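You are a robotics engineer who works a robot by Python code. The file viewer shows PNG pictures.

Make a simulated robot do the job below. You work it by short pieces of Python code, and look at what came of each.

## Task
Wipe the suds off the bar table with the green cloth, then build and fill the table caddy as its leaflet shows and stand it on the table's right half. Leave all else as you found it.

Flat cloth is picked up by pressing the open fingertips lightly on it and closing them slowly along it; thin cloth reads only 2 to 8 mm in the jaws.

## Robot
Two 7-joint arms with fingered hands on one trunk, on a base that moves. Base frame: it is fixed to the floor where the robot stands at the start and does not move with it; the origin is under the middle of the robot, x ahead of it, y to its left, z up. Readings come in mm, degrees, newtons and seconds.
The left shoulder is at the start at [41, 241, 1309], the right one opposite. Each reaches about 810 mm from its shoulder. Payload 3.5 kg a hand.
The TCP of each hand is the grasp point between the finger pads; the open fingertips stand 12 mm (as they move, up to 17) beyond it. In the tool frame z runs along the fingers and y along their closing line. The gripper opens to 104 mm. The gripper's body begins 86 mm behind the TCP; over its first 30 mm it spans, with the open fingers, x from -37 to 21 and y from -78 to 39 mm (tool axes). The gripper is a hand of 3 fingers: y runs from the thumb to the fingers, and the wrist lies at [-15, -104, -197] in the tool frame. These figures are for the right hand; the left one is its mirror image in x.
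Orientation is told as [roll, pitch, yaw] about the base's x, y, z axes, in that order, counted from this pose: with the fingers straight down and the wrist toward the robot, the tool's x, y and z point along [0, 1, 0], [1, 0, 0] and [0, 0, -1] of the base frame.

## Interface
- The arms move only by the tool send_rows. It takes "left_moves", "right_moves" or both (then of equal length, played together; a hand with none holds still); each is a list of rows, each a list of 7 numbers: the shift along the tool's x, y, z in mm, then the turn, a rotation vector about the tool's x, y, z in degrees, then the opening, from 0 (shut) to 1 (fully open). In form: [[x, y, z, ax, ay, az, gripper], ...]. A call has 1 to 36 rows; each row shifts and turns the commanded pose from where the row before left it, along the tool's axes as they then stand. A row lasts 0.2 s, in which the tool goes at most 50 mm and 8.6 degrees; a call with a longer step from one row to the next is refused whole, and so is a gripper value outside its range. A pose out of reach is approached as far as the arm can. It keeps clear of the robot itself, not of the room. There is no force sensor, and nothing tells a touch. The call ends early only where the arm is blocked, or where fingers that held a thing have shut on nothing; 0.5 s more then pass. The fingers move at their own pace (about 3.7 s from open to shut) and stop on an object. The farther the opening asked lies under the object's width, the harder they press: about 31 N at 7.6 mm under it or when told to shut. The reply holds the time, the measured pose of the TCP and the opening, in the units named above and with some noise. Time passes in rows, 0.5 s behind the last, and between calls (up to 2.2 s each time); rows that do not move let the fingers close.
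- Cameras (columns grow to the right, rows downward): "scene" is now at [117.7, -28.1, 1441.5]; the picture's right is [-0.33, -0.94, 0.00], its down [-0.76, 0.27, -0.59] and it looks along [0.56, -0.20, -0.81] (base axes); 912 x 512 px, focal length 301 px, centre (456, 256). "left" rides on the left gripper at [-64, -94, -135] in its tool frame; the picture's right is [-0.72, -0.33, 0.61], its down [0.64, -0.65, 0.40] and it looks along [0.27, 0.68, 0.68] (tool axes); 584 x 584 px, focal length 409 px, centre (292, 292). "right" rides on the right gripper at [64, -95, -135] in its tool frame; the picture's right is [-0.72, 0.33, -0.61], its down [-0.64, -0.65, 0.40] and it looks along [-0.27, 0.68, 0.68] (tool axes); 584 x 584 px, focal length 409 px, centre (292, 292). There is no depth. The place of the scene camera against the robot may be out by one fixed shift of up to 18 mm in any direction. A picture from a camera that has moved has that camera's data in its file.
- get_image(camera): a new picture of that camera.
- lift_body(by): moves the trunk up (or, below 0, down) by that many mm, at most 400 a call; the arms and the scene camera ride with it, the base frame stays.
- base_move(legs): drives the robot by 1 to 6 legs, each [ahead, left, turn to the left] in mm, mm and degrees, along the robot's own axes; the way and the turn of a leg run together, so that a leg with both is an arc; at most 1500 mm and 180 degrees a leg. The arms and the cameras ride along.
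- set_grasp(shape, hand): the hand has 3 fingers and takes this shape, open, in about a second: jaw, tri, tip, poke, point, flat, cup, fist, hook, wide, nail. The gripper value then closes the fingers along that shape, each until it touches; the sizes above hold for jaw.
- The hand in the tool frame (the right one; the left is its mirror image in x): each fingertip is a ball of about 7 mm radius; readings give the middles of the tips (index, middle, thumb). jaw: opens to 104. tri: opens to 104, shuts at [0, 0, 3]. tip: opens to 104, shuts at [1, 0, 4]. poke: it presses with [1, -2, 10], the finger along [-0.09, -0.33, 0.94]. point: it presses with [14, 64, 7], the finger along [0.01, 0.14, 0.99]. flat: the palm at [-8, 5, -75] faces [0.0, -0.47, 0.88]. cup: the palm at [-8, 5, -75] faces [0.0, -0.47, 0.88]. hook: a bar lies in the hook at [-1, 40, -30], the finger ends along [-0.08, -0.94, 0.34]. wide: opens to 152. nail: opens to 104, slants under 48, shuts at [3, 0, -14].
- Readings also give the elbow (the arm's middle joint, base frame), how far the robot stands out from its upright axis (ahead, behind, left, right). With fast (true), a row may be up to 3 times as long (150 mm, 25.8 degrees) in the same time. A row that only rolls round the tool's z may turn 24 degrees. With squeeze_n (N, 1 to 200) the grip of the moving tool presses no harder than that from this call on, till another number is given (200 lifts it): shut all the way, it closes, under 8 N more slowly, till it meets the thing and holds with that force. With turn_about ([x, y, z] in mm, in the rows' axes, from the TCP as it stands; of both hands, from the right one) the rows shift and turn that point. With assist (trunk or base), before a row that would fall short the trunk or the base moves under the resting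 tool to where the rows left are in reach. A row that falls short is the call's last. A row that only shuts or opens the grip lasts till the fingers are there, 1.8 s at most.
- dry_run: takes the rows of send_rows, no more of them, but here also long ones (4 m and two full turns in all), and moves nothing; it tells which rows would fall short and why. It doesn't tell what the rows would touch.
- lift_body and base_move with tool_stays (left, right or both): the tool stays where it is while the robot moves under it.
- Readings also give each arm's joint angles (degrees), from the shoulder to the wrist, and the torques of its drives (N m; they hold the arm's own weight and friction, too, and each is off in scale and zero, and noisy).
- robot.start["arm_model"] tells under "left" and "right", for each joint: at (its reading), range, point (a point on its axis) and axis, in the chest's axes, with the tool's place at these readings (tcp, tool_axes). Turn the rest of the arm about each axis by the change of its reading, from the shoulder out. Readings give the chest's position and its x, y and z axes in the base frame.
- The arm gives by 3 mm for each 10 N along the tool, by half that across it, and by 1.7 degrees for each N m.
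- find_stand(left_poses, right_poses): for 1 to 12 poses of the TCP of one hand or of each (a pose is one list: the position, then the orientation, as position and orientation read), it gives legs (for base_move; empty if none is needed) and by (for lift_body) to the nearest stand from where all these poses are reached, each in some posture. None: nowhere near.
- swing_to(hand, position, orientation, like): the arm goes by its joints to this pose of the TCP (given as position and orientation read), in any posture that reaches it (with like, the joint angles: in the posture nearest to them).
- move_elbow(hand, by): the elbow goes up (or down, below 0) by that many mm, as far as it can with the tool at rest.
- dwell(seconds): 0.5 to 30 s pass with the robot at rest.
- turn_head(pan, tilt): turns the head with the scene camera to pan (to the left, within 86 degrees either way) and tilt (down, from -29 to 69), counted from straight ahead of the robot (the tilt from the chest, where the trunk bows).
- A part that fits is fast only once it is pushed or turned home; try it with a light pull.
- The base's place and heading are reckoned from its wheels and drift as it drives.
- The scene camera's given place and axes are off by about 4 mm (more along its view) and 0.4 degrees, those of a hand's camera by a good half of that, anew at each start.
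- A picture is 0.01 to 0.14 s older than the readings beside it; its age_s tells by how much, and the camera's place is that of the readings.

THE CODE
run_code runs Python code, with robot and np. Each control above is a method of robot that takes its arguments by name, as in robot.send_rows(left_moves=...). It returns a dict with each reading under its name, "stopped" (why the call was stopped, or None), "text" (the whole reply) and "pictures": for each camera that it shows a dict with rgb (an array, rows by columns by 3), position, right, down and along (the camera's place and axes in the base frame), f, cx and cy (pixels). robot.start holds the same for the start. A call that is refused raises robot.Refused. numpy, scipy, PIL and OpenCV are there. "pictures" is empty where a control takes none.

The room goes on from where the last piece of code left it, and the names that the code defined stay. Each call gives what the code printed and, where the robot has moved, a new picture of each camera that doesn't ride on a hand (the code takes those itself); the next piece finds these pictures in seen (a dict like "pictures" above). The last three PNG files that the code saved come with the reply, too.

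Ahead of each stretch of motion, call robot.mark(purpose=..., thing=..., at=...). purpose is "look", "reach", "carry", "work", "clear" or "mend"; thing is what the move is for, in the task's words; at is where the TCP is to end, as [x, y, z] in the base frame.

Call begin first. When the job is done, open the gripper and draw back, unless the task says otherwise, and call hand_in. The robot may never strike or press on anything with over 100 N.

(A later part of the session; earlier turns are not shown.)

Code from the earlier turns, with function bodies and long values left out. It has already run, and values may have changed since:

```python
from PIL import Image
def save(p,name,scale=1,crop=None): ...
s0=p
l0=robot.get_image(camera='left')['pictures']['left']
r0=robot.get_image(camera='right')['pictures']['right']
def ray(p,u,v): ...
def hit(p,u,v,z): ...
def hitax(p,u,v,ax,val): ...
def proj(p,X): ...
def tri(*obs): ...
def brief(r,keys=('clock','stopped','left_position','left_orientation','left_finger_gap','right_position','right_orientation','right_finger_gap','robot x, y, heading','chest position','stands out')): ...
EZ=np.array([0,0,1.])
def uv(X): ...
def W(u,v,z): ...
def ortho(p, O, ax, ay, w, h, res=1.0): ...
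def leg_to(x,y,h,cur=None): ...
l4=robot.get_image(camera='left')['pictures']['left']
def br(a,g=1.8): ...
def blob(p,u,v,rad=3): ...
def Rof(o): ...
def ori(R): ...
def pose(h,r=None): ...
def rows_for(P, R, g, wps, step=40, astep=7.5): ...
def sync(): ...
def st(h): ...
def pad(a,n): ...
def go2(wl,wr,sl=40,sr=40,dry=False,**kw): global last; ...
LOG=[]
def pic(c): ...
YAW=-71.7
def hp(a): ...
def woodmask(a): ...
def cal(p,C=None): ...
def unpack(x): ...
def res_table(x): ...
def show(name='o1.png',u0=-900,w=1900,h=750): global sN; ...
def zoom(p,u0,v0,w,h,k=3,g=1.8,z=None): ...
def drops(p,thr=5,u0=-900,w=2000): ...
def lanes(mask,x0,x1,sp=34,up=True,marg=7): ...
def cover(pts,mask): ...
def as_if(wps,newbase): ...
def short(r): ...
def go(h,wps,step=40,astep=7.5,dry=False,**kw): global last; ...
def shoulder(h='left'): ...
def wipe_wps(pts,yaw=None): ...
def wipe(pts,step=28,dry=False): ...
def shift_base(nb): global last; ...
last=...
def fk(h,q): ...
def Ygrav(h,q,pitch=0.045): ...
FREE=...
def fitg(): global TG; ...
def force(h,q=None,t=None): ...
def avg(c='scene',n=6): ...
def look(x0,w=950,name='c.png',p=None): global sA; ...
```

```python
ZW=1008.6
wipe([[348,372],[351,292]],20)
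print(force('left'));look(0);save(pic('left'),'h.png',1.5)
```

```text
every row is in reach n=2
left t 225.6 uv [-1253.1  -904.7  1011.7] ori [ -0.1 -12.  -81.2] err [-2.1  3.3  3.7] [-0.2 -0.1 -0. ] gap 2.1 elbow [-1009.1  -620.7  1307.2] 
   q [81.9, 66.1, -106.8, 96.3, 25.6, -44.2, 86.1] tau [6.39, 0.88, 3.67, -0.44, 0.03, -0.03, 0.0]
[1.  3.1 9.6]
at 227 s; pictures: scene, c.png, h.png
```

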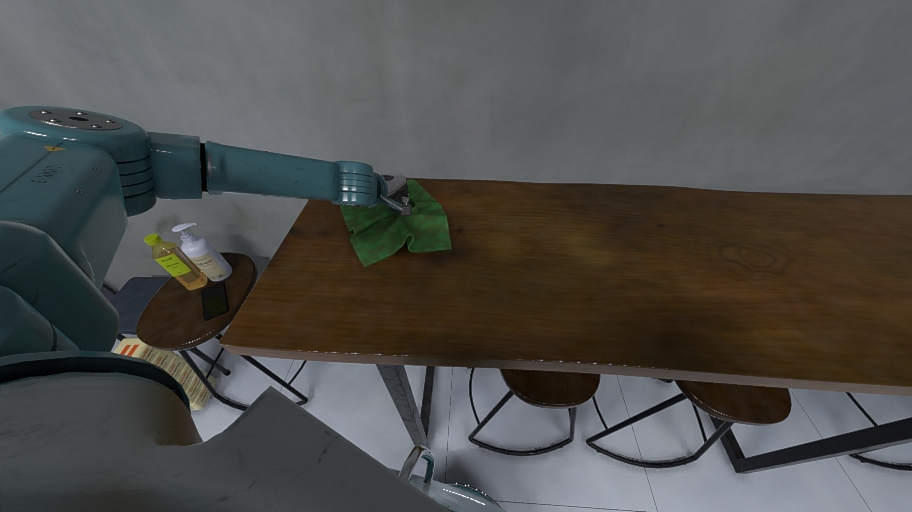

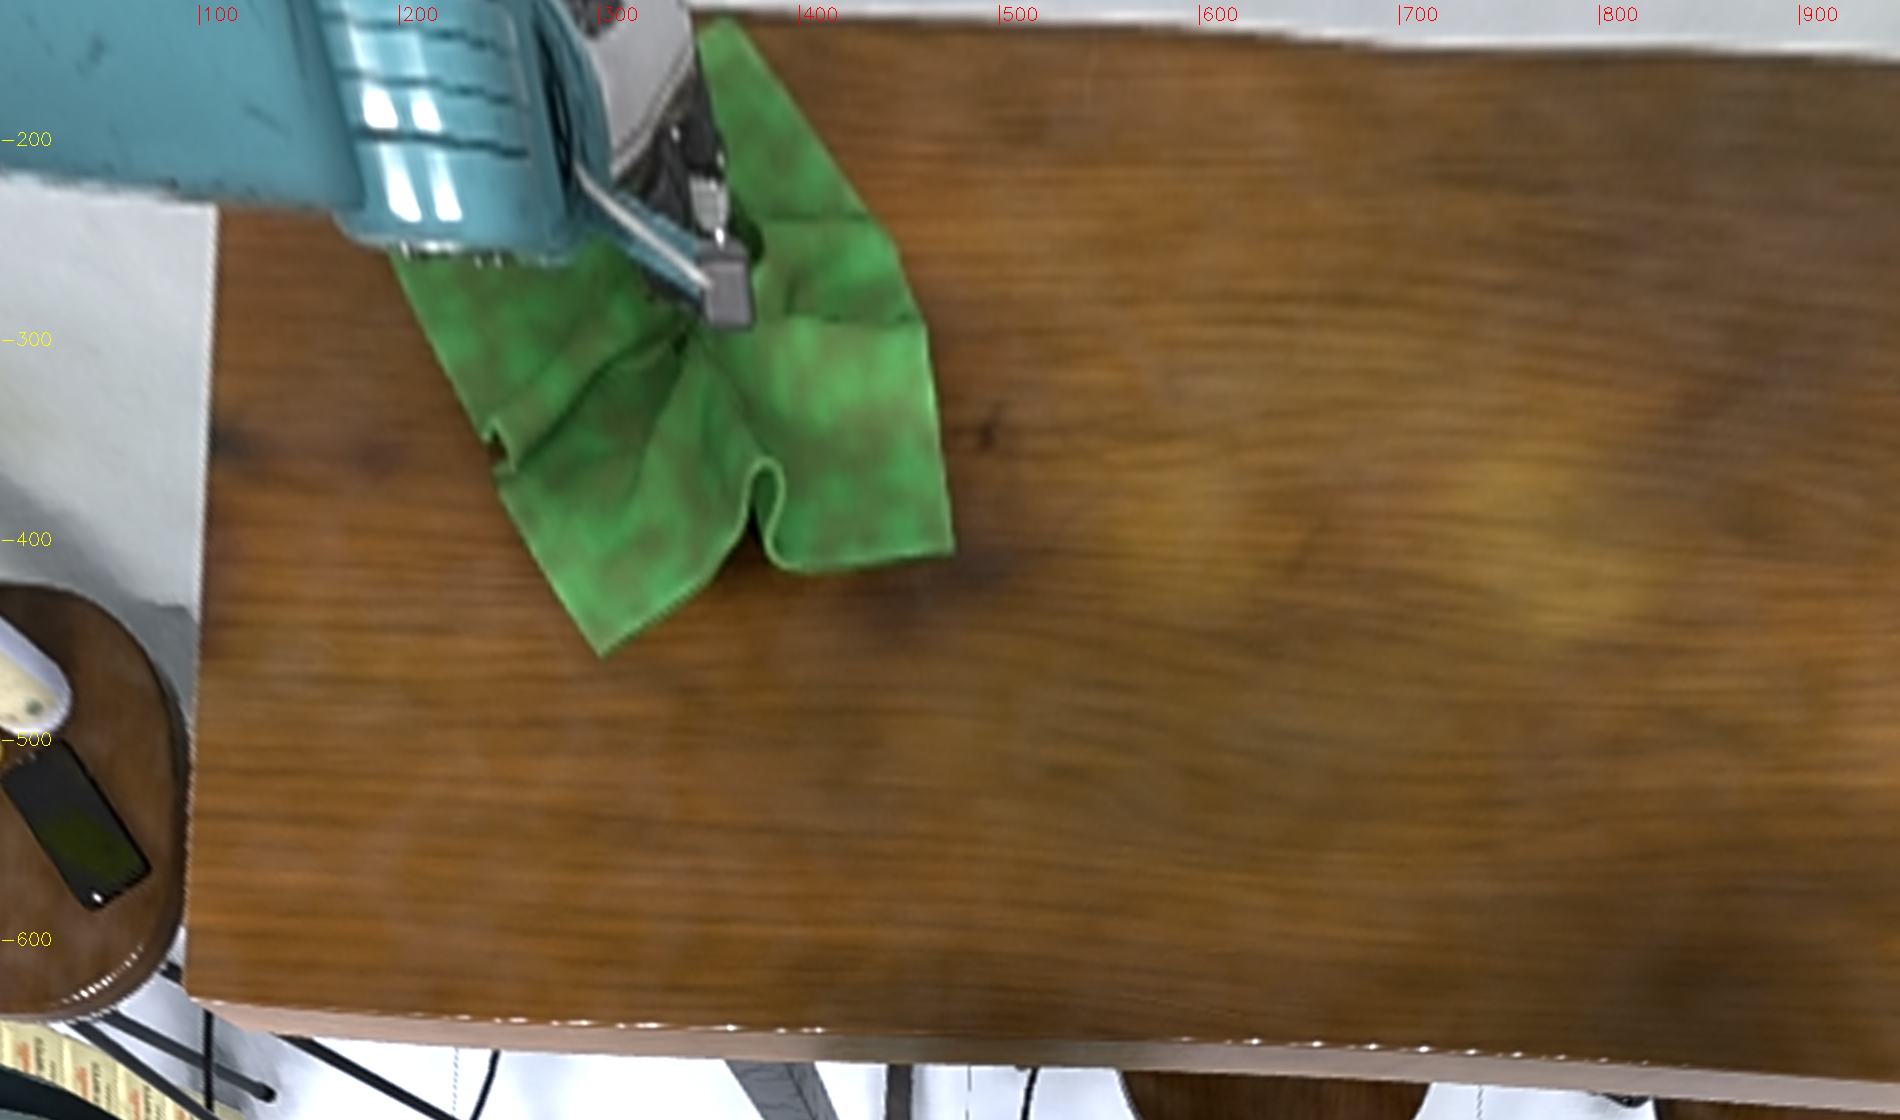

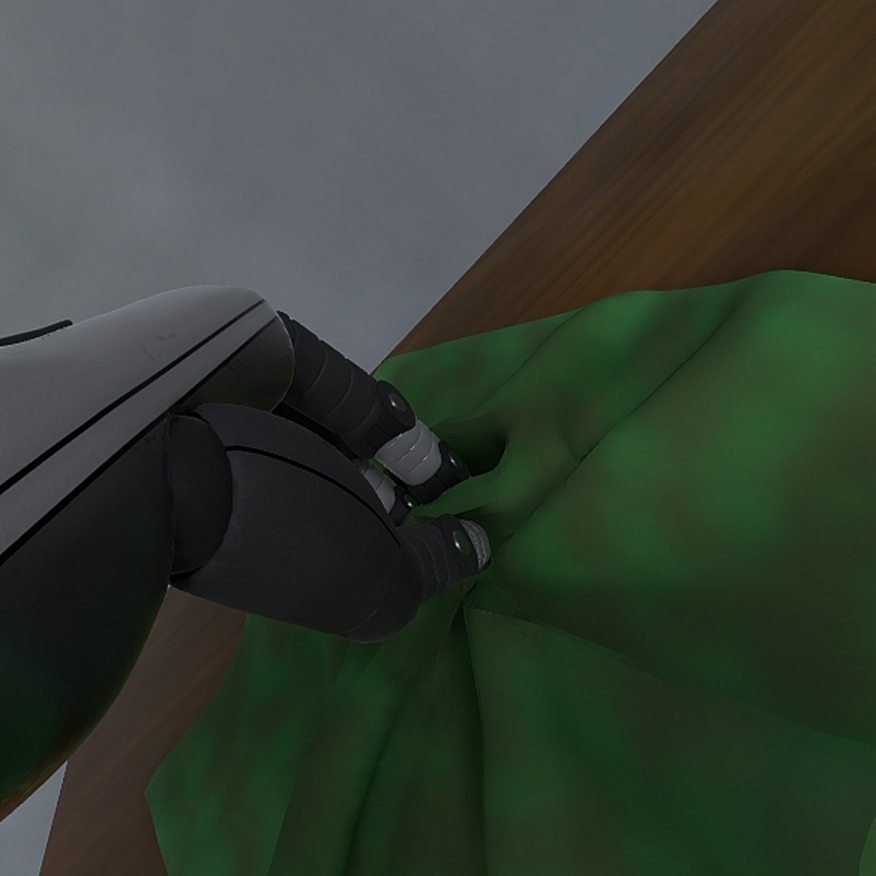

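```python
wps=[(W(-900-347,-1200+355,1006.5),Rof([0,-7,-90]),0),(W(-900-266,-1200+524,1011),Rof([0,5,-112]),0)]
t=go('left',wps,20,dry=True);print(t)
if t.startswith('every'):
    robot.mark(purpose='carry',thing='green cloth',at=list(wps[-1][0]))
    go('left',wps,20);st('left');print(force('left'));look(0);save(pic('left'),'h.png',1.5)
```

```text
every row is in reach n=14
left t 232.3 uv [-1169.7  -677.5  1015.8] ori [   0.1    3.9 -111.7] err [-3.7 -1.5  4.8] [-1.1  0.1 -0.3] gap 2.0 elbow [-892.5 -467.1 1336. ] 
   q [85.3, 103.5, -112.6, 132.1, 52.6, -36.9, 30.9] tau [-3.07, 2.04, 0.07, 0.51, 0.5, -1.31, -0.29]
[-3.2 -4.8 12. ]
at 232 s; pictures: scene, c.png, h.png
```

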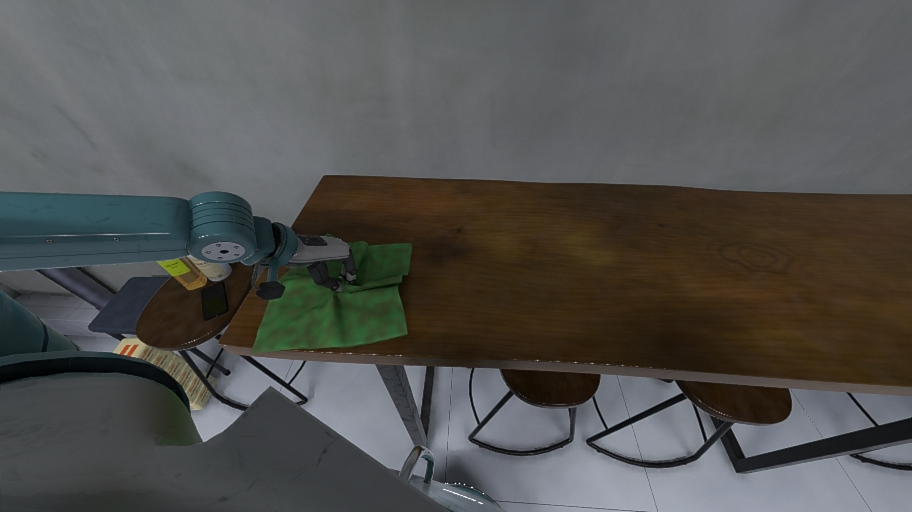

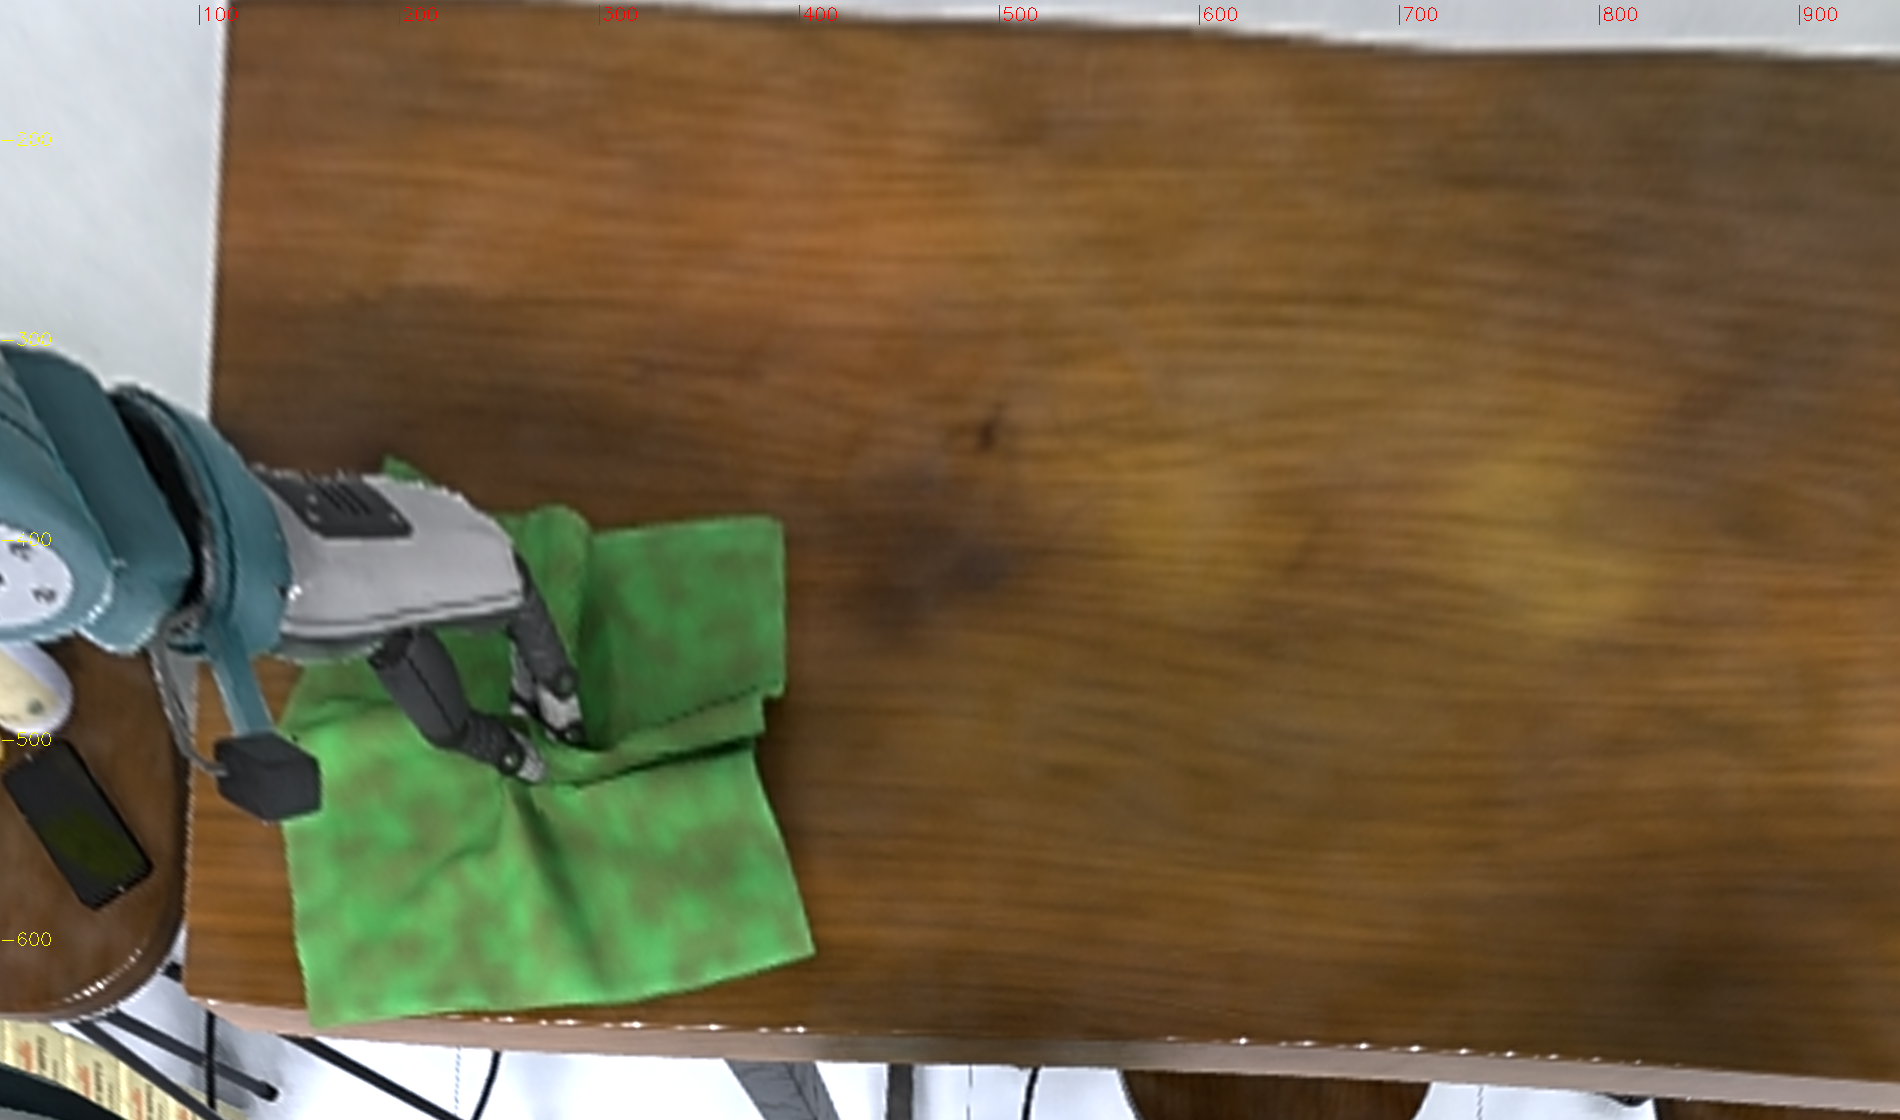

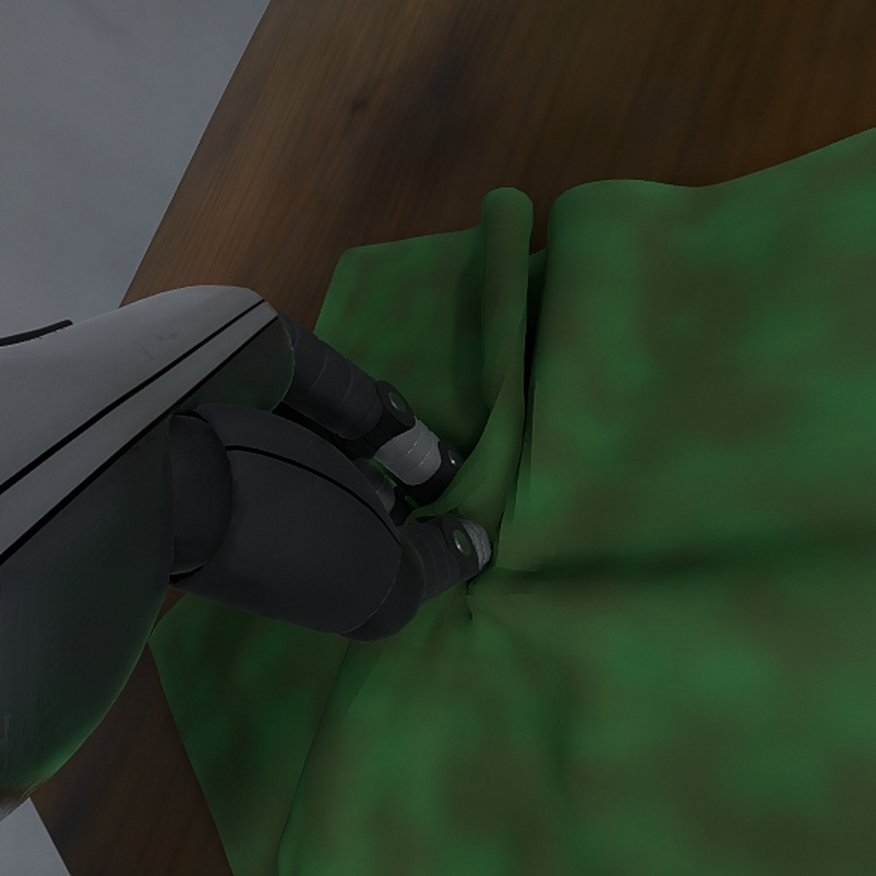

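```python
lp=[p for p in LOG if p['cam']=='left']
a=zoom(l4,-900-460,-1200+140,160,120,5,2.5);b=zoom(lp[-2],-900-472,-1200+121,160,120,5,2.5)
Image.fromarray(np.hstack([a,b])).save('c.png')
```

```text
at 232 s; pictures: c.png
```

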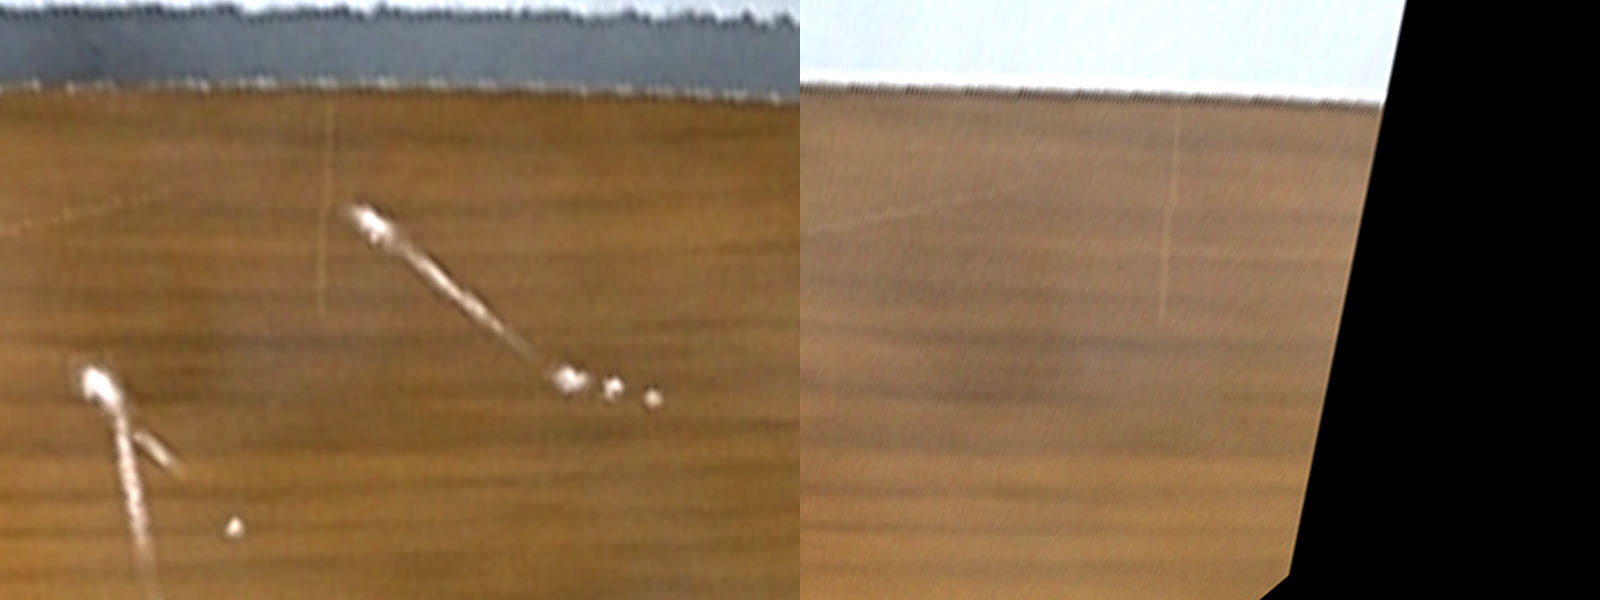

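```python
R1=Rof([0,5,-116]);P=W(-1165,-662,1014.5)
go('left',[(P,R1,0,8)])
robot.mark(purpose='clear',thing='green cloth',at=list(W(-1200,-680,1130)))
go('left',[(P,R1,0.6),(P+EZ*25,R1,0.7,10),(W(-1200,-700,1130),Rof([0,0,-112]),0.8,30)]);st('left')
look(0);save(pic('left'),'h.png',1.5)
```

```text
left t 235.9 uv [-1199.4  -696.9  1130. ] ori [   0.1    0.4 -112.1] err [0.6 3.1 0. ] [0.4 0.1 0.1] gap 82.0 elbow [-893.  -466.3 1340.8] 
   q [93.7, 104.2, -94.3, 137.4, 72.5, -54.2, 25.3] tau [3.33, -0.04, 5.96, -0.24, -0.06, 0.56, -0.05]
at 236 s; pictures: scene, c.png, h.png
```

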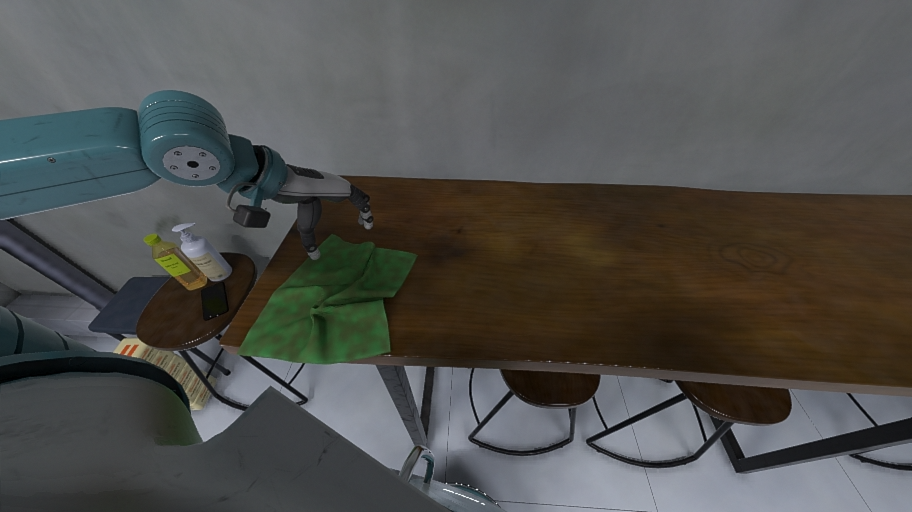

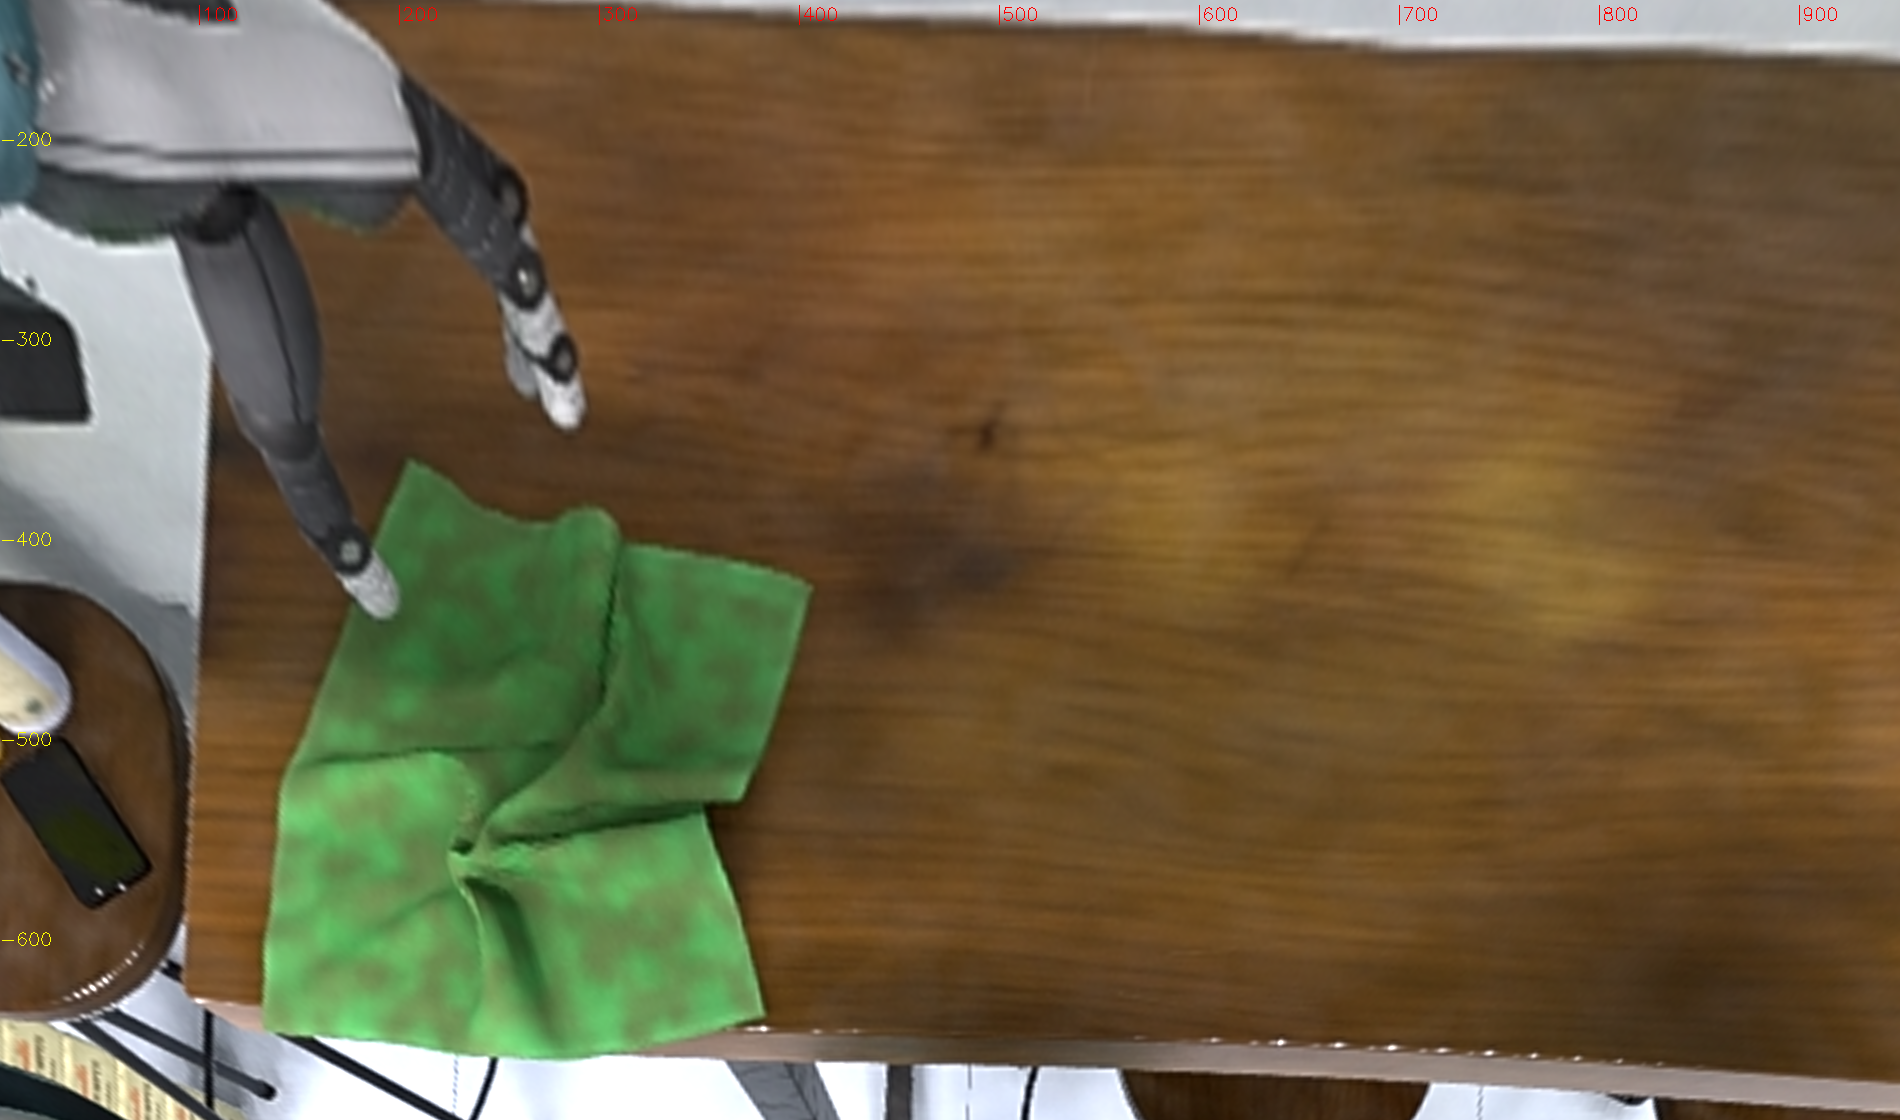

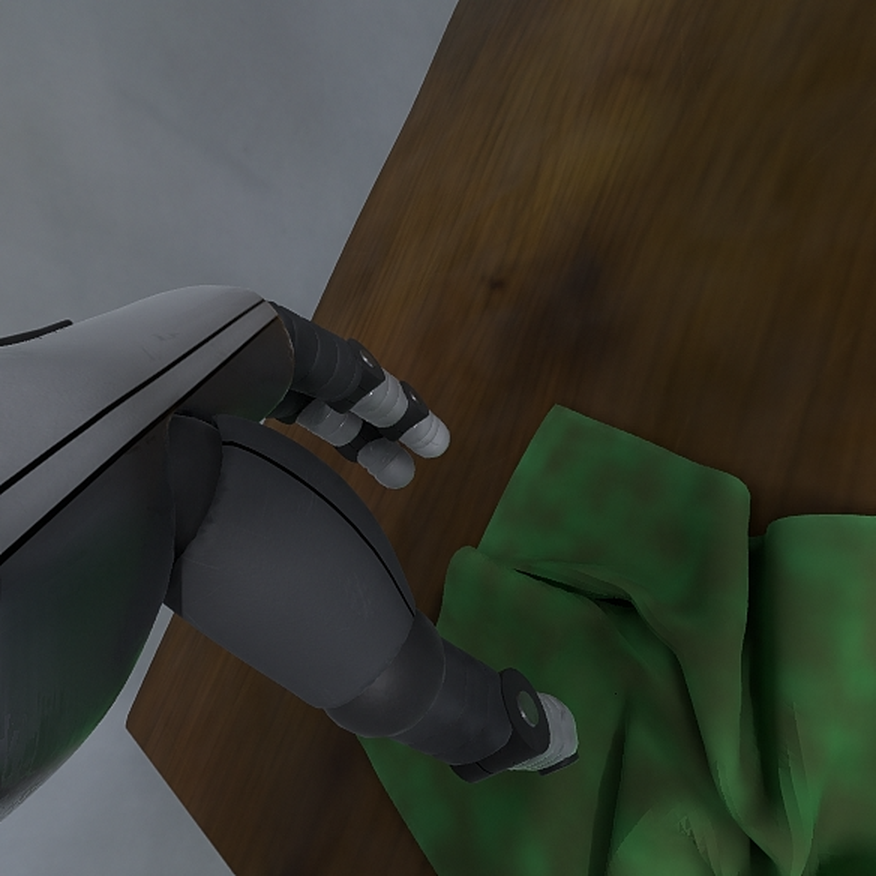

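```python
FREE.append(('left',last['left_joint angles'],last['left_joint torques']));fitg()
cs0,cl0,cr0=cal(s0),cal(l0),cal(r0)
BL,e1=tri((cs0,333,237),(cl0,501/1.5,571/1.5));BR,e2=tri((cs0,455,175),(cl0,782/1.5,174/1.5));print(BL,e1,BR,e2)
Q,e=tri((cs0,410,96),(cl0,508/1.5,25/1.5));print(Q,e)
ax=(BR-BL)/np.linalg.norm(BR-BL);upv=Q-BL;upv-=ax*(upv@ax);upv/=np.linalg.norm(upv);print(ax.round(3).tolist(),upv.round(3).tolist(),np.linalg.norm(BR-BL))
Image.fromarray(br(ortho(cl0,BL-ax*10+upv*270,ax,-upv,380,280,0.22),1.4)).save('c.png')
save({'rgb':br(s0['rgb'],1.6)},'s.png',7,(290,160,560,345))
save({'rgb':br(l0['rgb'],2.2)},'h.png',5,(280,370,584,584))
```

```text
[739.1 115.9 794.9] [0.6, 0.6] [ 879.3 -289.2  795.1] [0.2, 0.2]
[1011.  -194.7 1007. ] [3.1, 3.1]
[0.327, -0.945, 0.0] [0.559, 0.194, 0.806] 428.67480681747554
at 236 s; pictures: c.png, s.png, h.png
```

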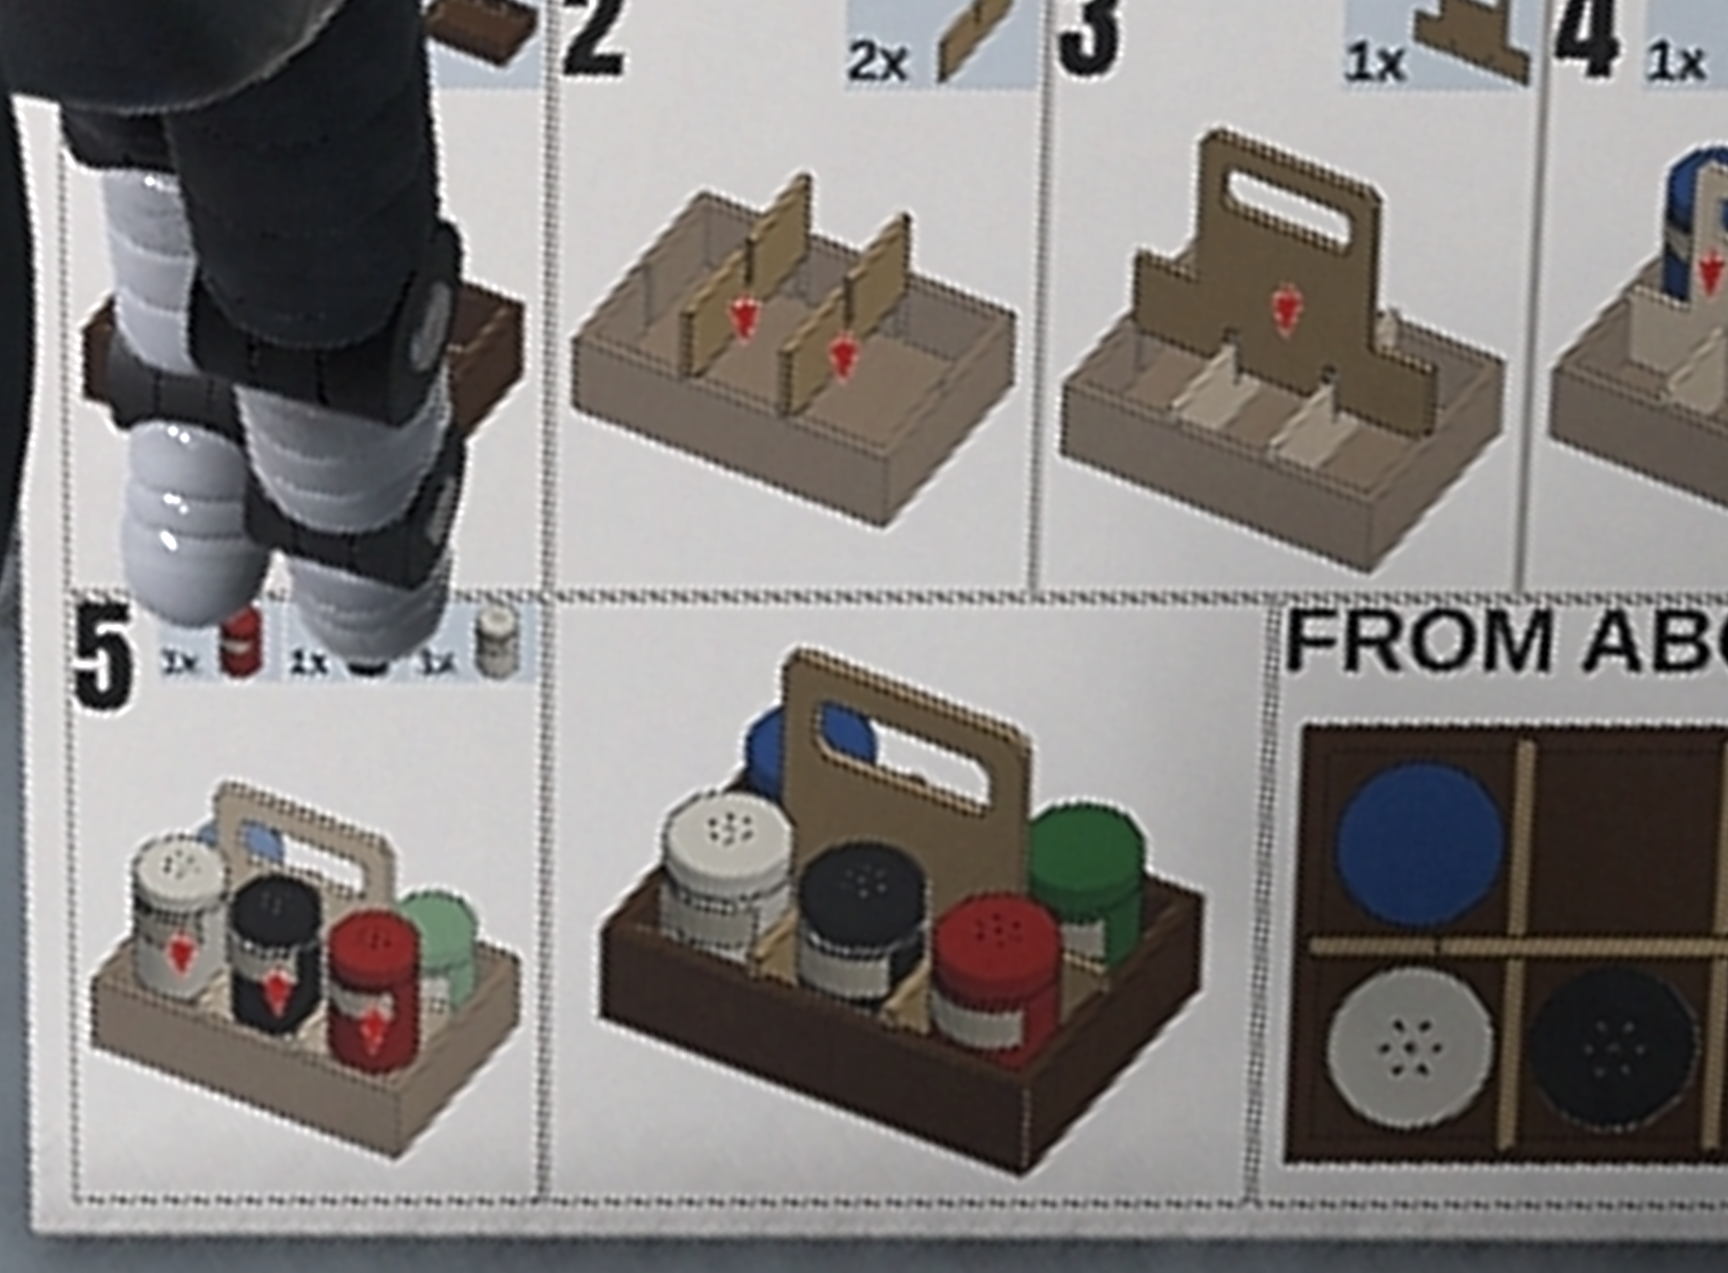

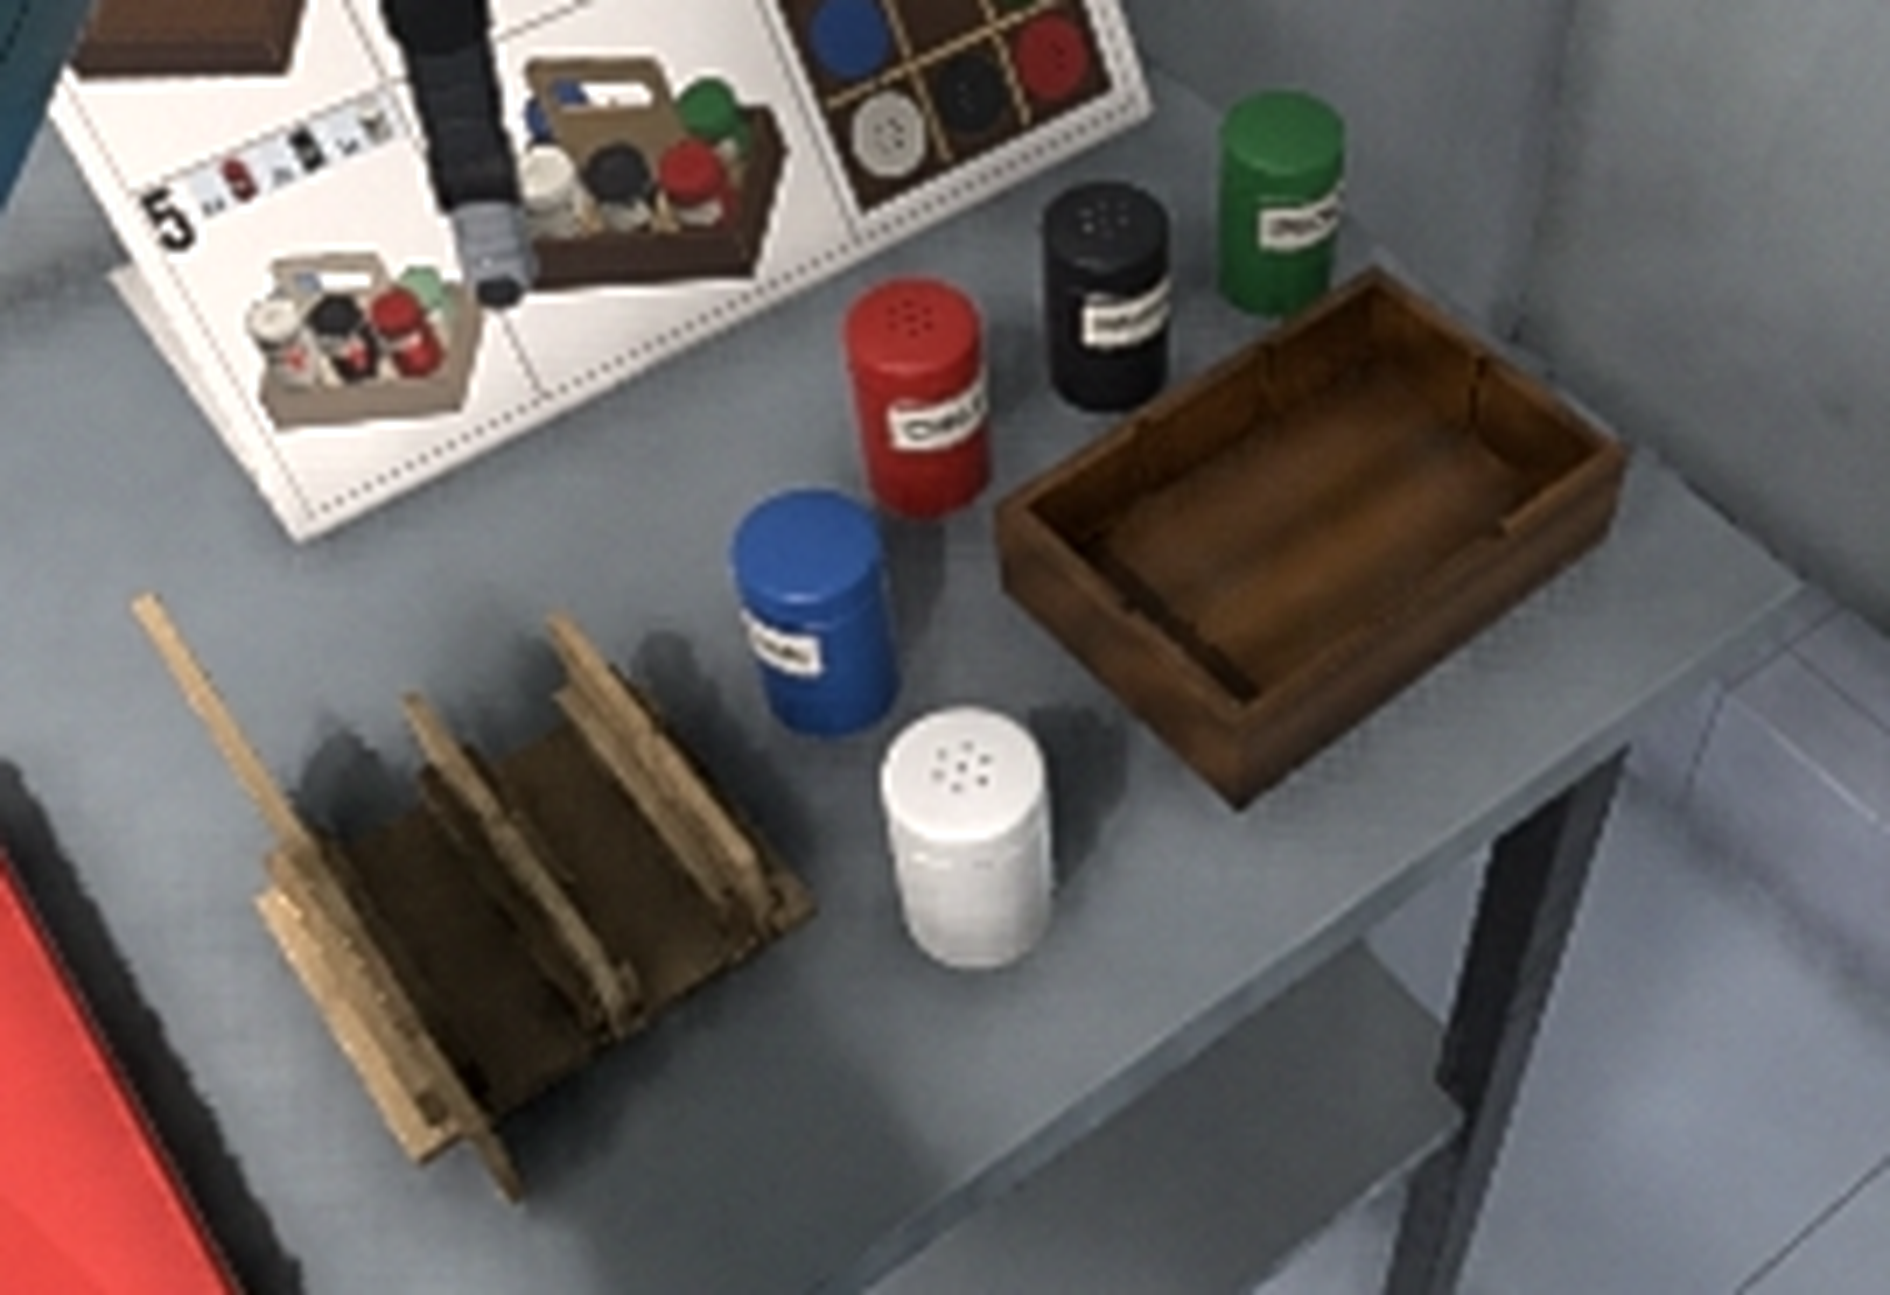

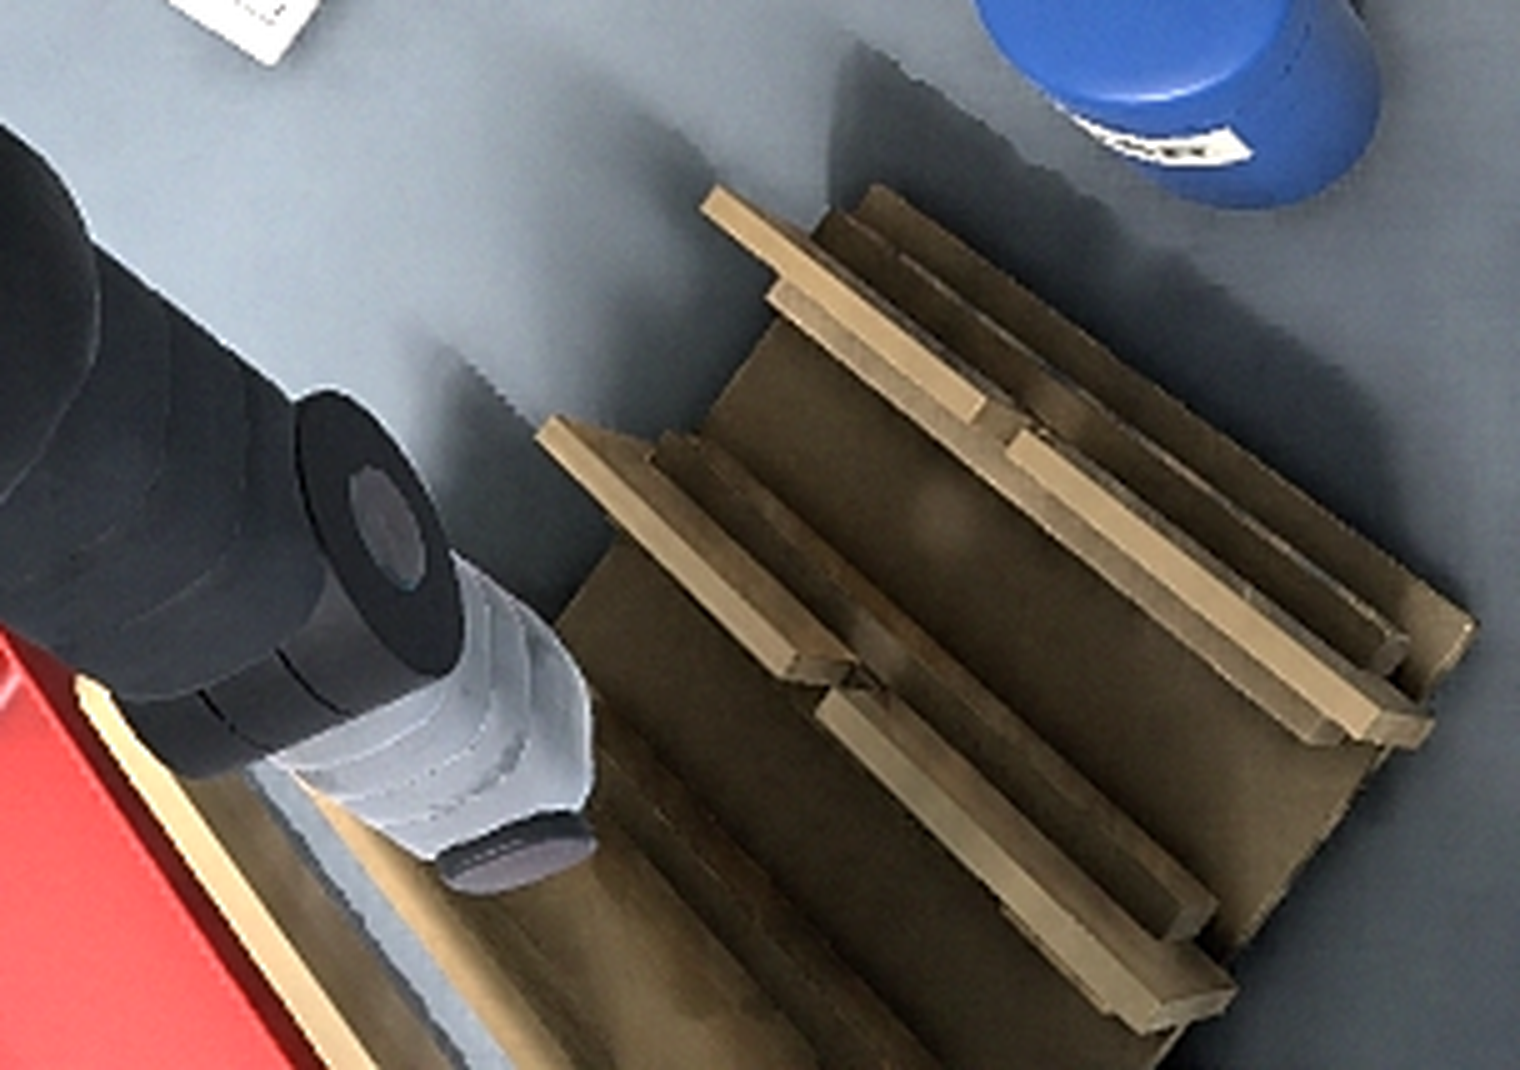

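```python
def S0(x,y): return (cs0,290+x/7,160+y/7)
def L0(x,y): return (cl0,280+x/5,370+y/5)
def LL(x,y): return (cl0,x/1.5,y/1.5)
def RR(x,y): return (cr0,x/1.5,y/1.5)
def pr(n,*o):
    X,e=tri(*o);print(n,X,'uv',uv(X),e);return X
pr('d1 far',S0(555,617),L0(710,197));pr('d1 near',S0(748,865),L0(1368,725))
pr('d2 far',S0(412,695),L0(545,427));pr('d2 near',S0(595,968),L0(1148,1018))
pr('handle far',S0(143,598),L0(85,685))
pr('box FL',S0(1240,733),RR(181,182));pr('box BL',S0(997,508),RR(233,62),LL(849,456));pr('box FR',S0(1625,450),RR(450,331));pr('box BR',S0(1378,266),RR(453,214));pr('box FL bot',S0(1237,810),RR(155,237))
pr('blue',S0(807,547),LL(761,549));pr('red',S0(912,320),LL(744,374));pr('black',S0(1104,218),LL(826,257),RR(392,76));pr('green',S0(1283,127),RR(477,146))
print('white',uv(hit(*S0(963,768),880)))
print('bench',uv(hit(*S0(1805,582),793)),uv(hit(*S0(830,1270),793)),uv(hit(*RR(447,457),793)))
print('leaflet',uv(BL),uv(BR),'top',uv(BL+upv*330))
```

```text
d1 far [617.1  22.5 852.9] uv [ 593.  -172.4  852.9] [0.7, 0.7]
d1 near [495.4 -19.  853.6] uv [ 464.4 -173.6  853.6] [0.9, 0.9]
d2 far [597.3  73.9 856. ] uv [ 590.3 -117.4  856. ] [1.3, 1.3]
d2 near [477.6  34.7 848.8] uv [ 464.3 -117.   848.8] [1.4, 1.4]
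handle far [565.5 121.5 966.2] uv [575.1 -62.2 966.2] [1.4, 1.4]
box FL [ 496.8 -188.5  847.9] uv [ 412.5 -335.   847.9] [1.2, 1.2]
box BL [ 622.4 -139.3  846.2] uv [ 547.2 -327.7  846.2] [1.7, 1.3, 0.7]
box FR [ 566.1 -366.4  852.3] uv [ 422.4 -525.6  852.3] [0.5, 0.5]
box BR [ 689.5 -318.7  850.1] uv [ 554.6 -519.1  850.1] [0.0, 0.0]
box FL bot [ 496.9 -188.8  799.2] uv [ 412.5 -335.3  799.2] [1.0, 1.0]
blue [594.6 -65.8 881.3] uv [ 543.9 -249.2  881.3] [0.8, 0.8]
red [ 692.9 -129.7  877.3] uv [ 617.1 -340.7  877.3] [0.1, 0.1]
black [ 721.2 -214.1  879. ] uv [ 617.5 -429.7  879. ] [0.2, 1.4, 1.5]
green [ 746.5 -297.7  880.3] uv [ 615.3 -517.   880.3] [1.2, 1.2]
white [ 437.1 -241.5  880. ]
bench [ 362.6 -578.4  793. ] [ 358.9 -130.3  793. ] [ 366.4 -576.3  793. ]
leaflet [ 738.1 -122.   794.9] [ 744.  -550.7  795.1] top [ 933.2 -119.2 1061. ]
at 236 s; pictures: none, as the robot has not moved
```

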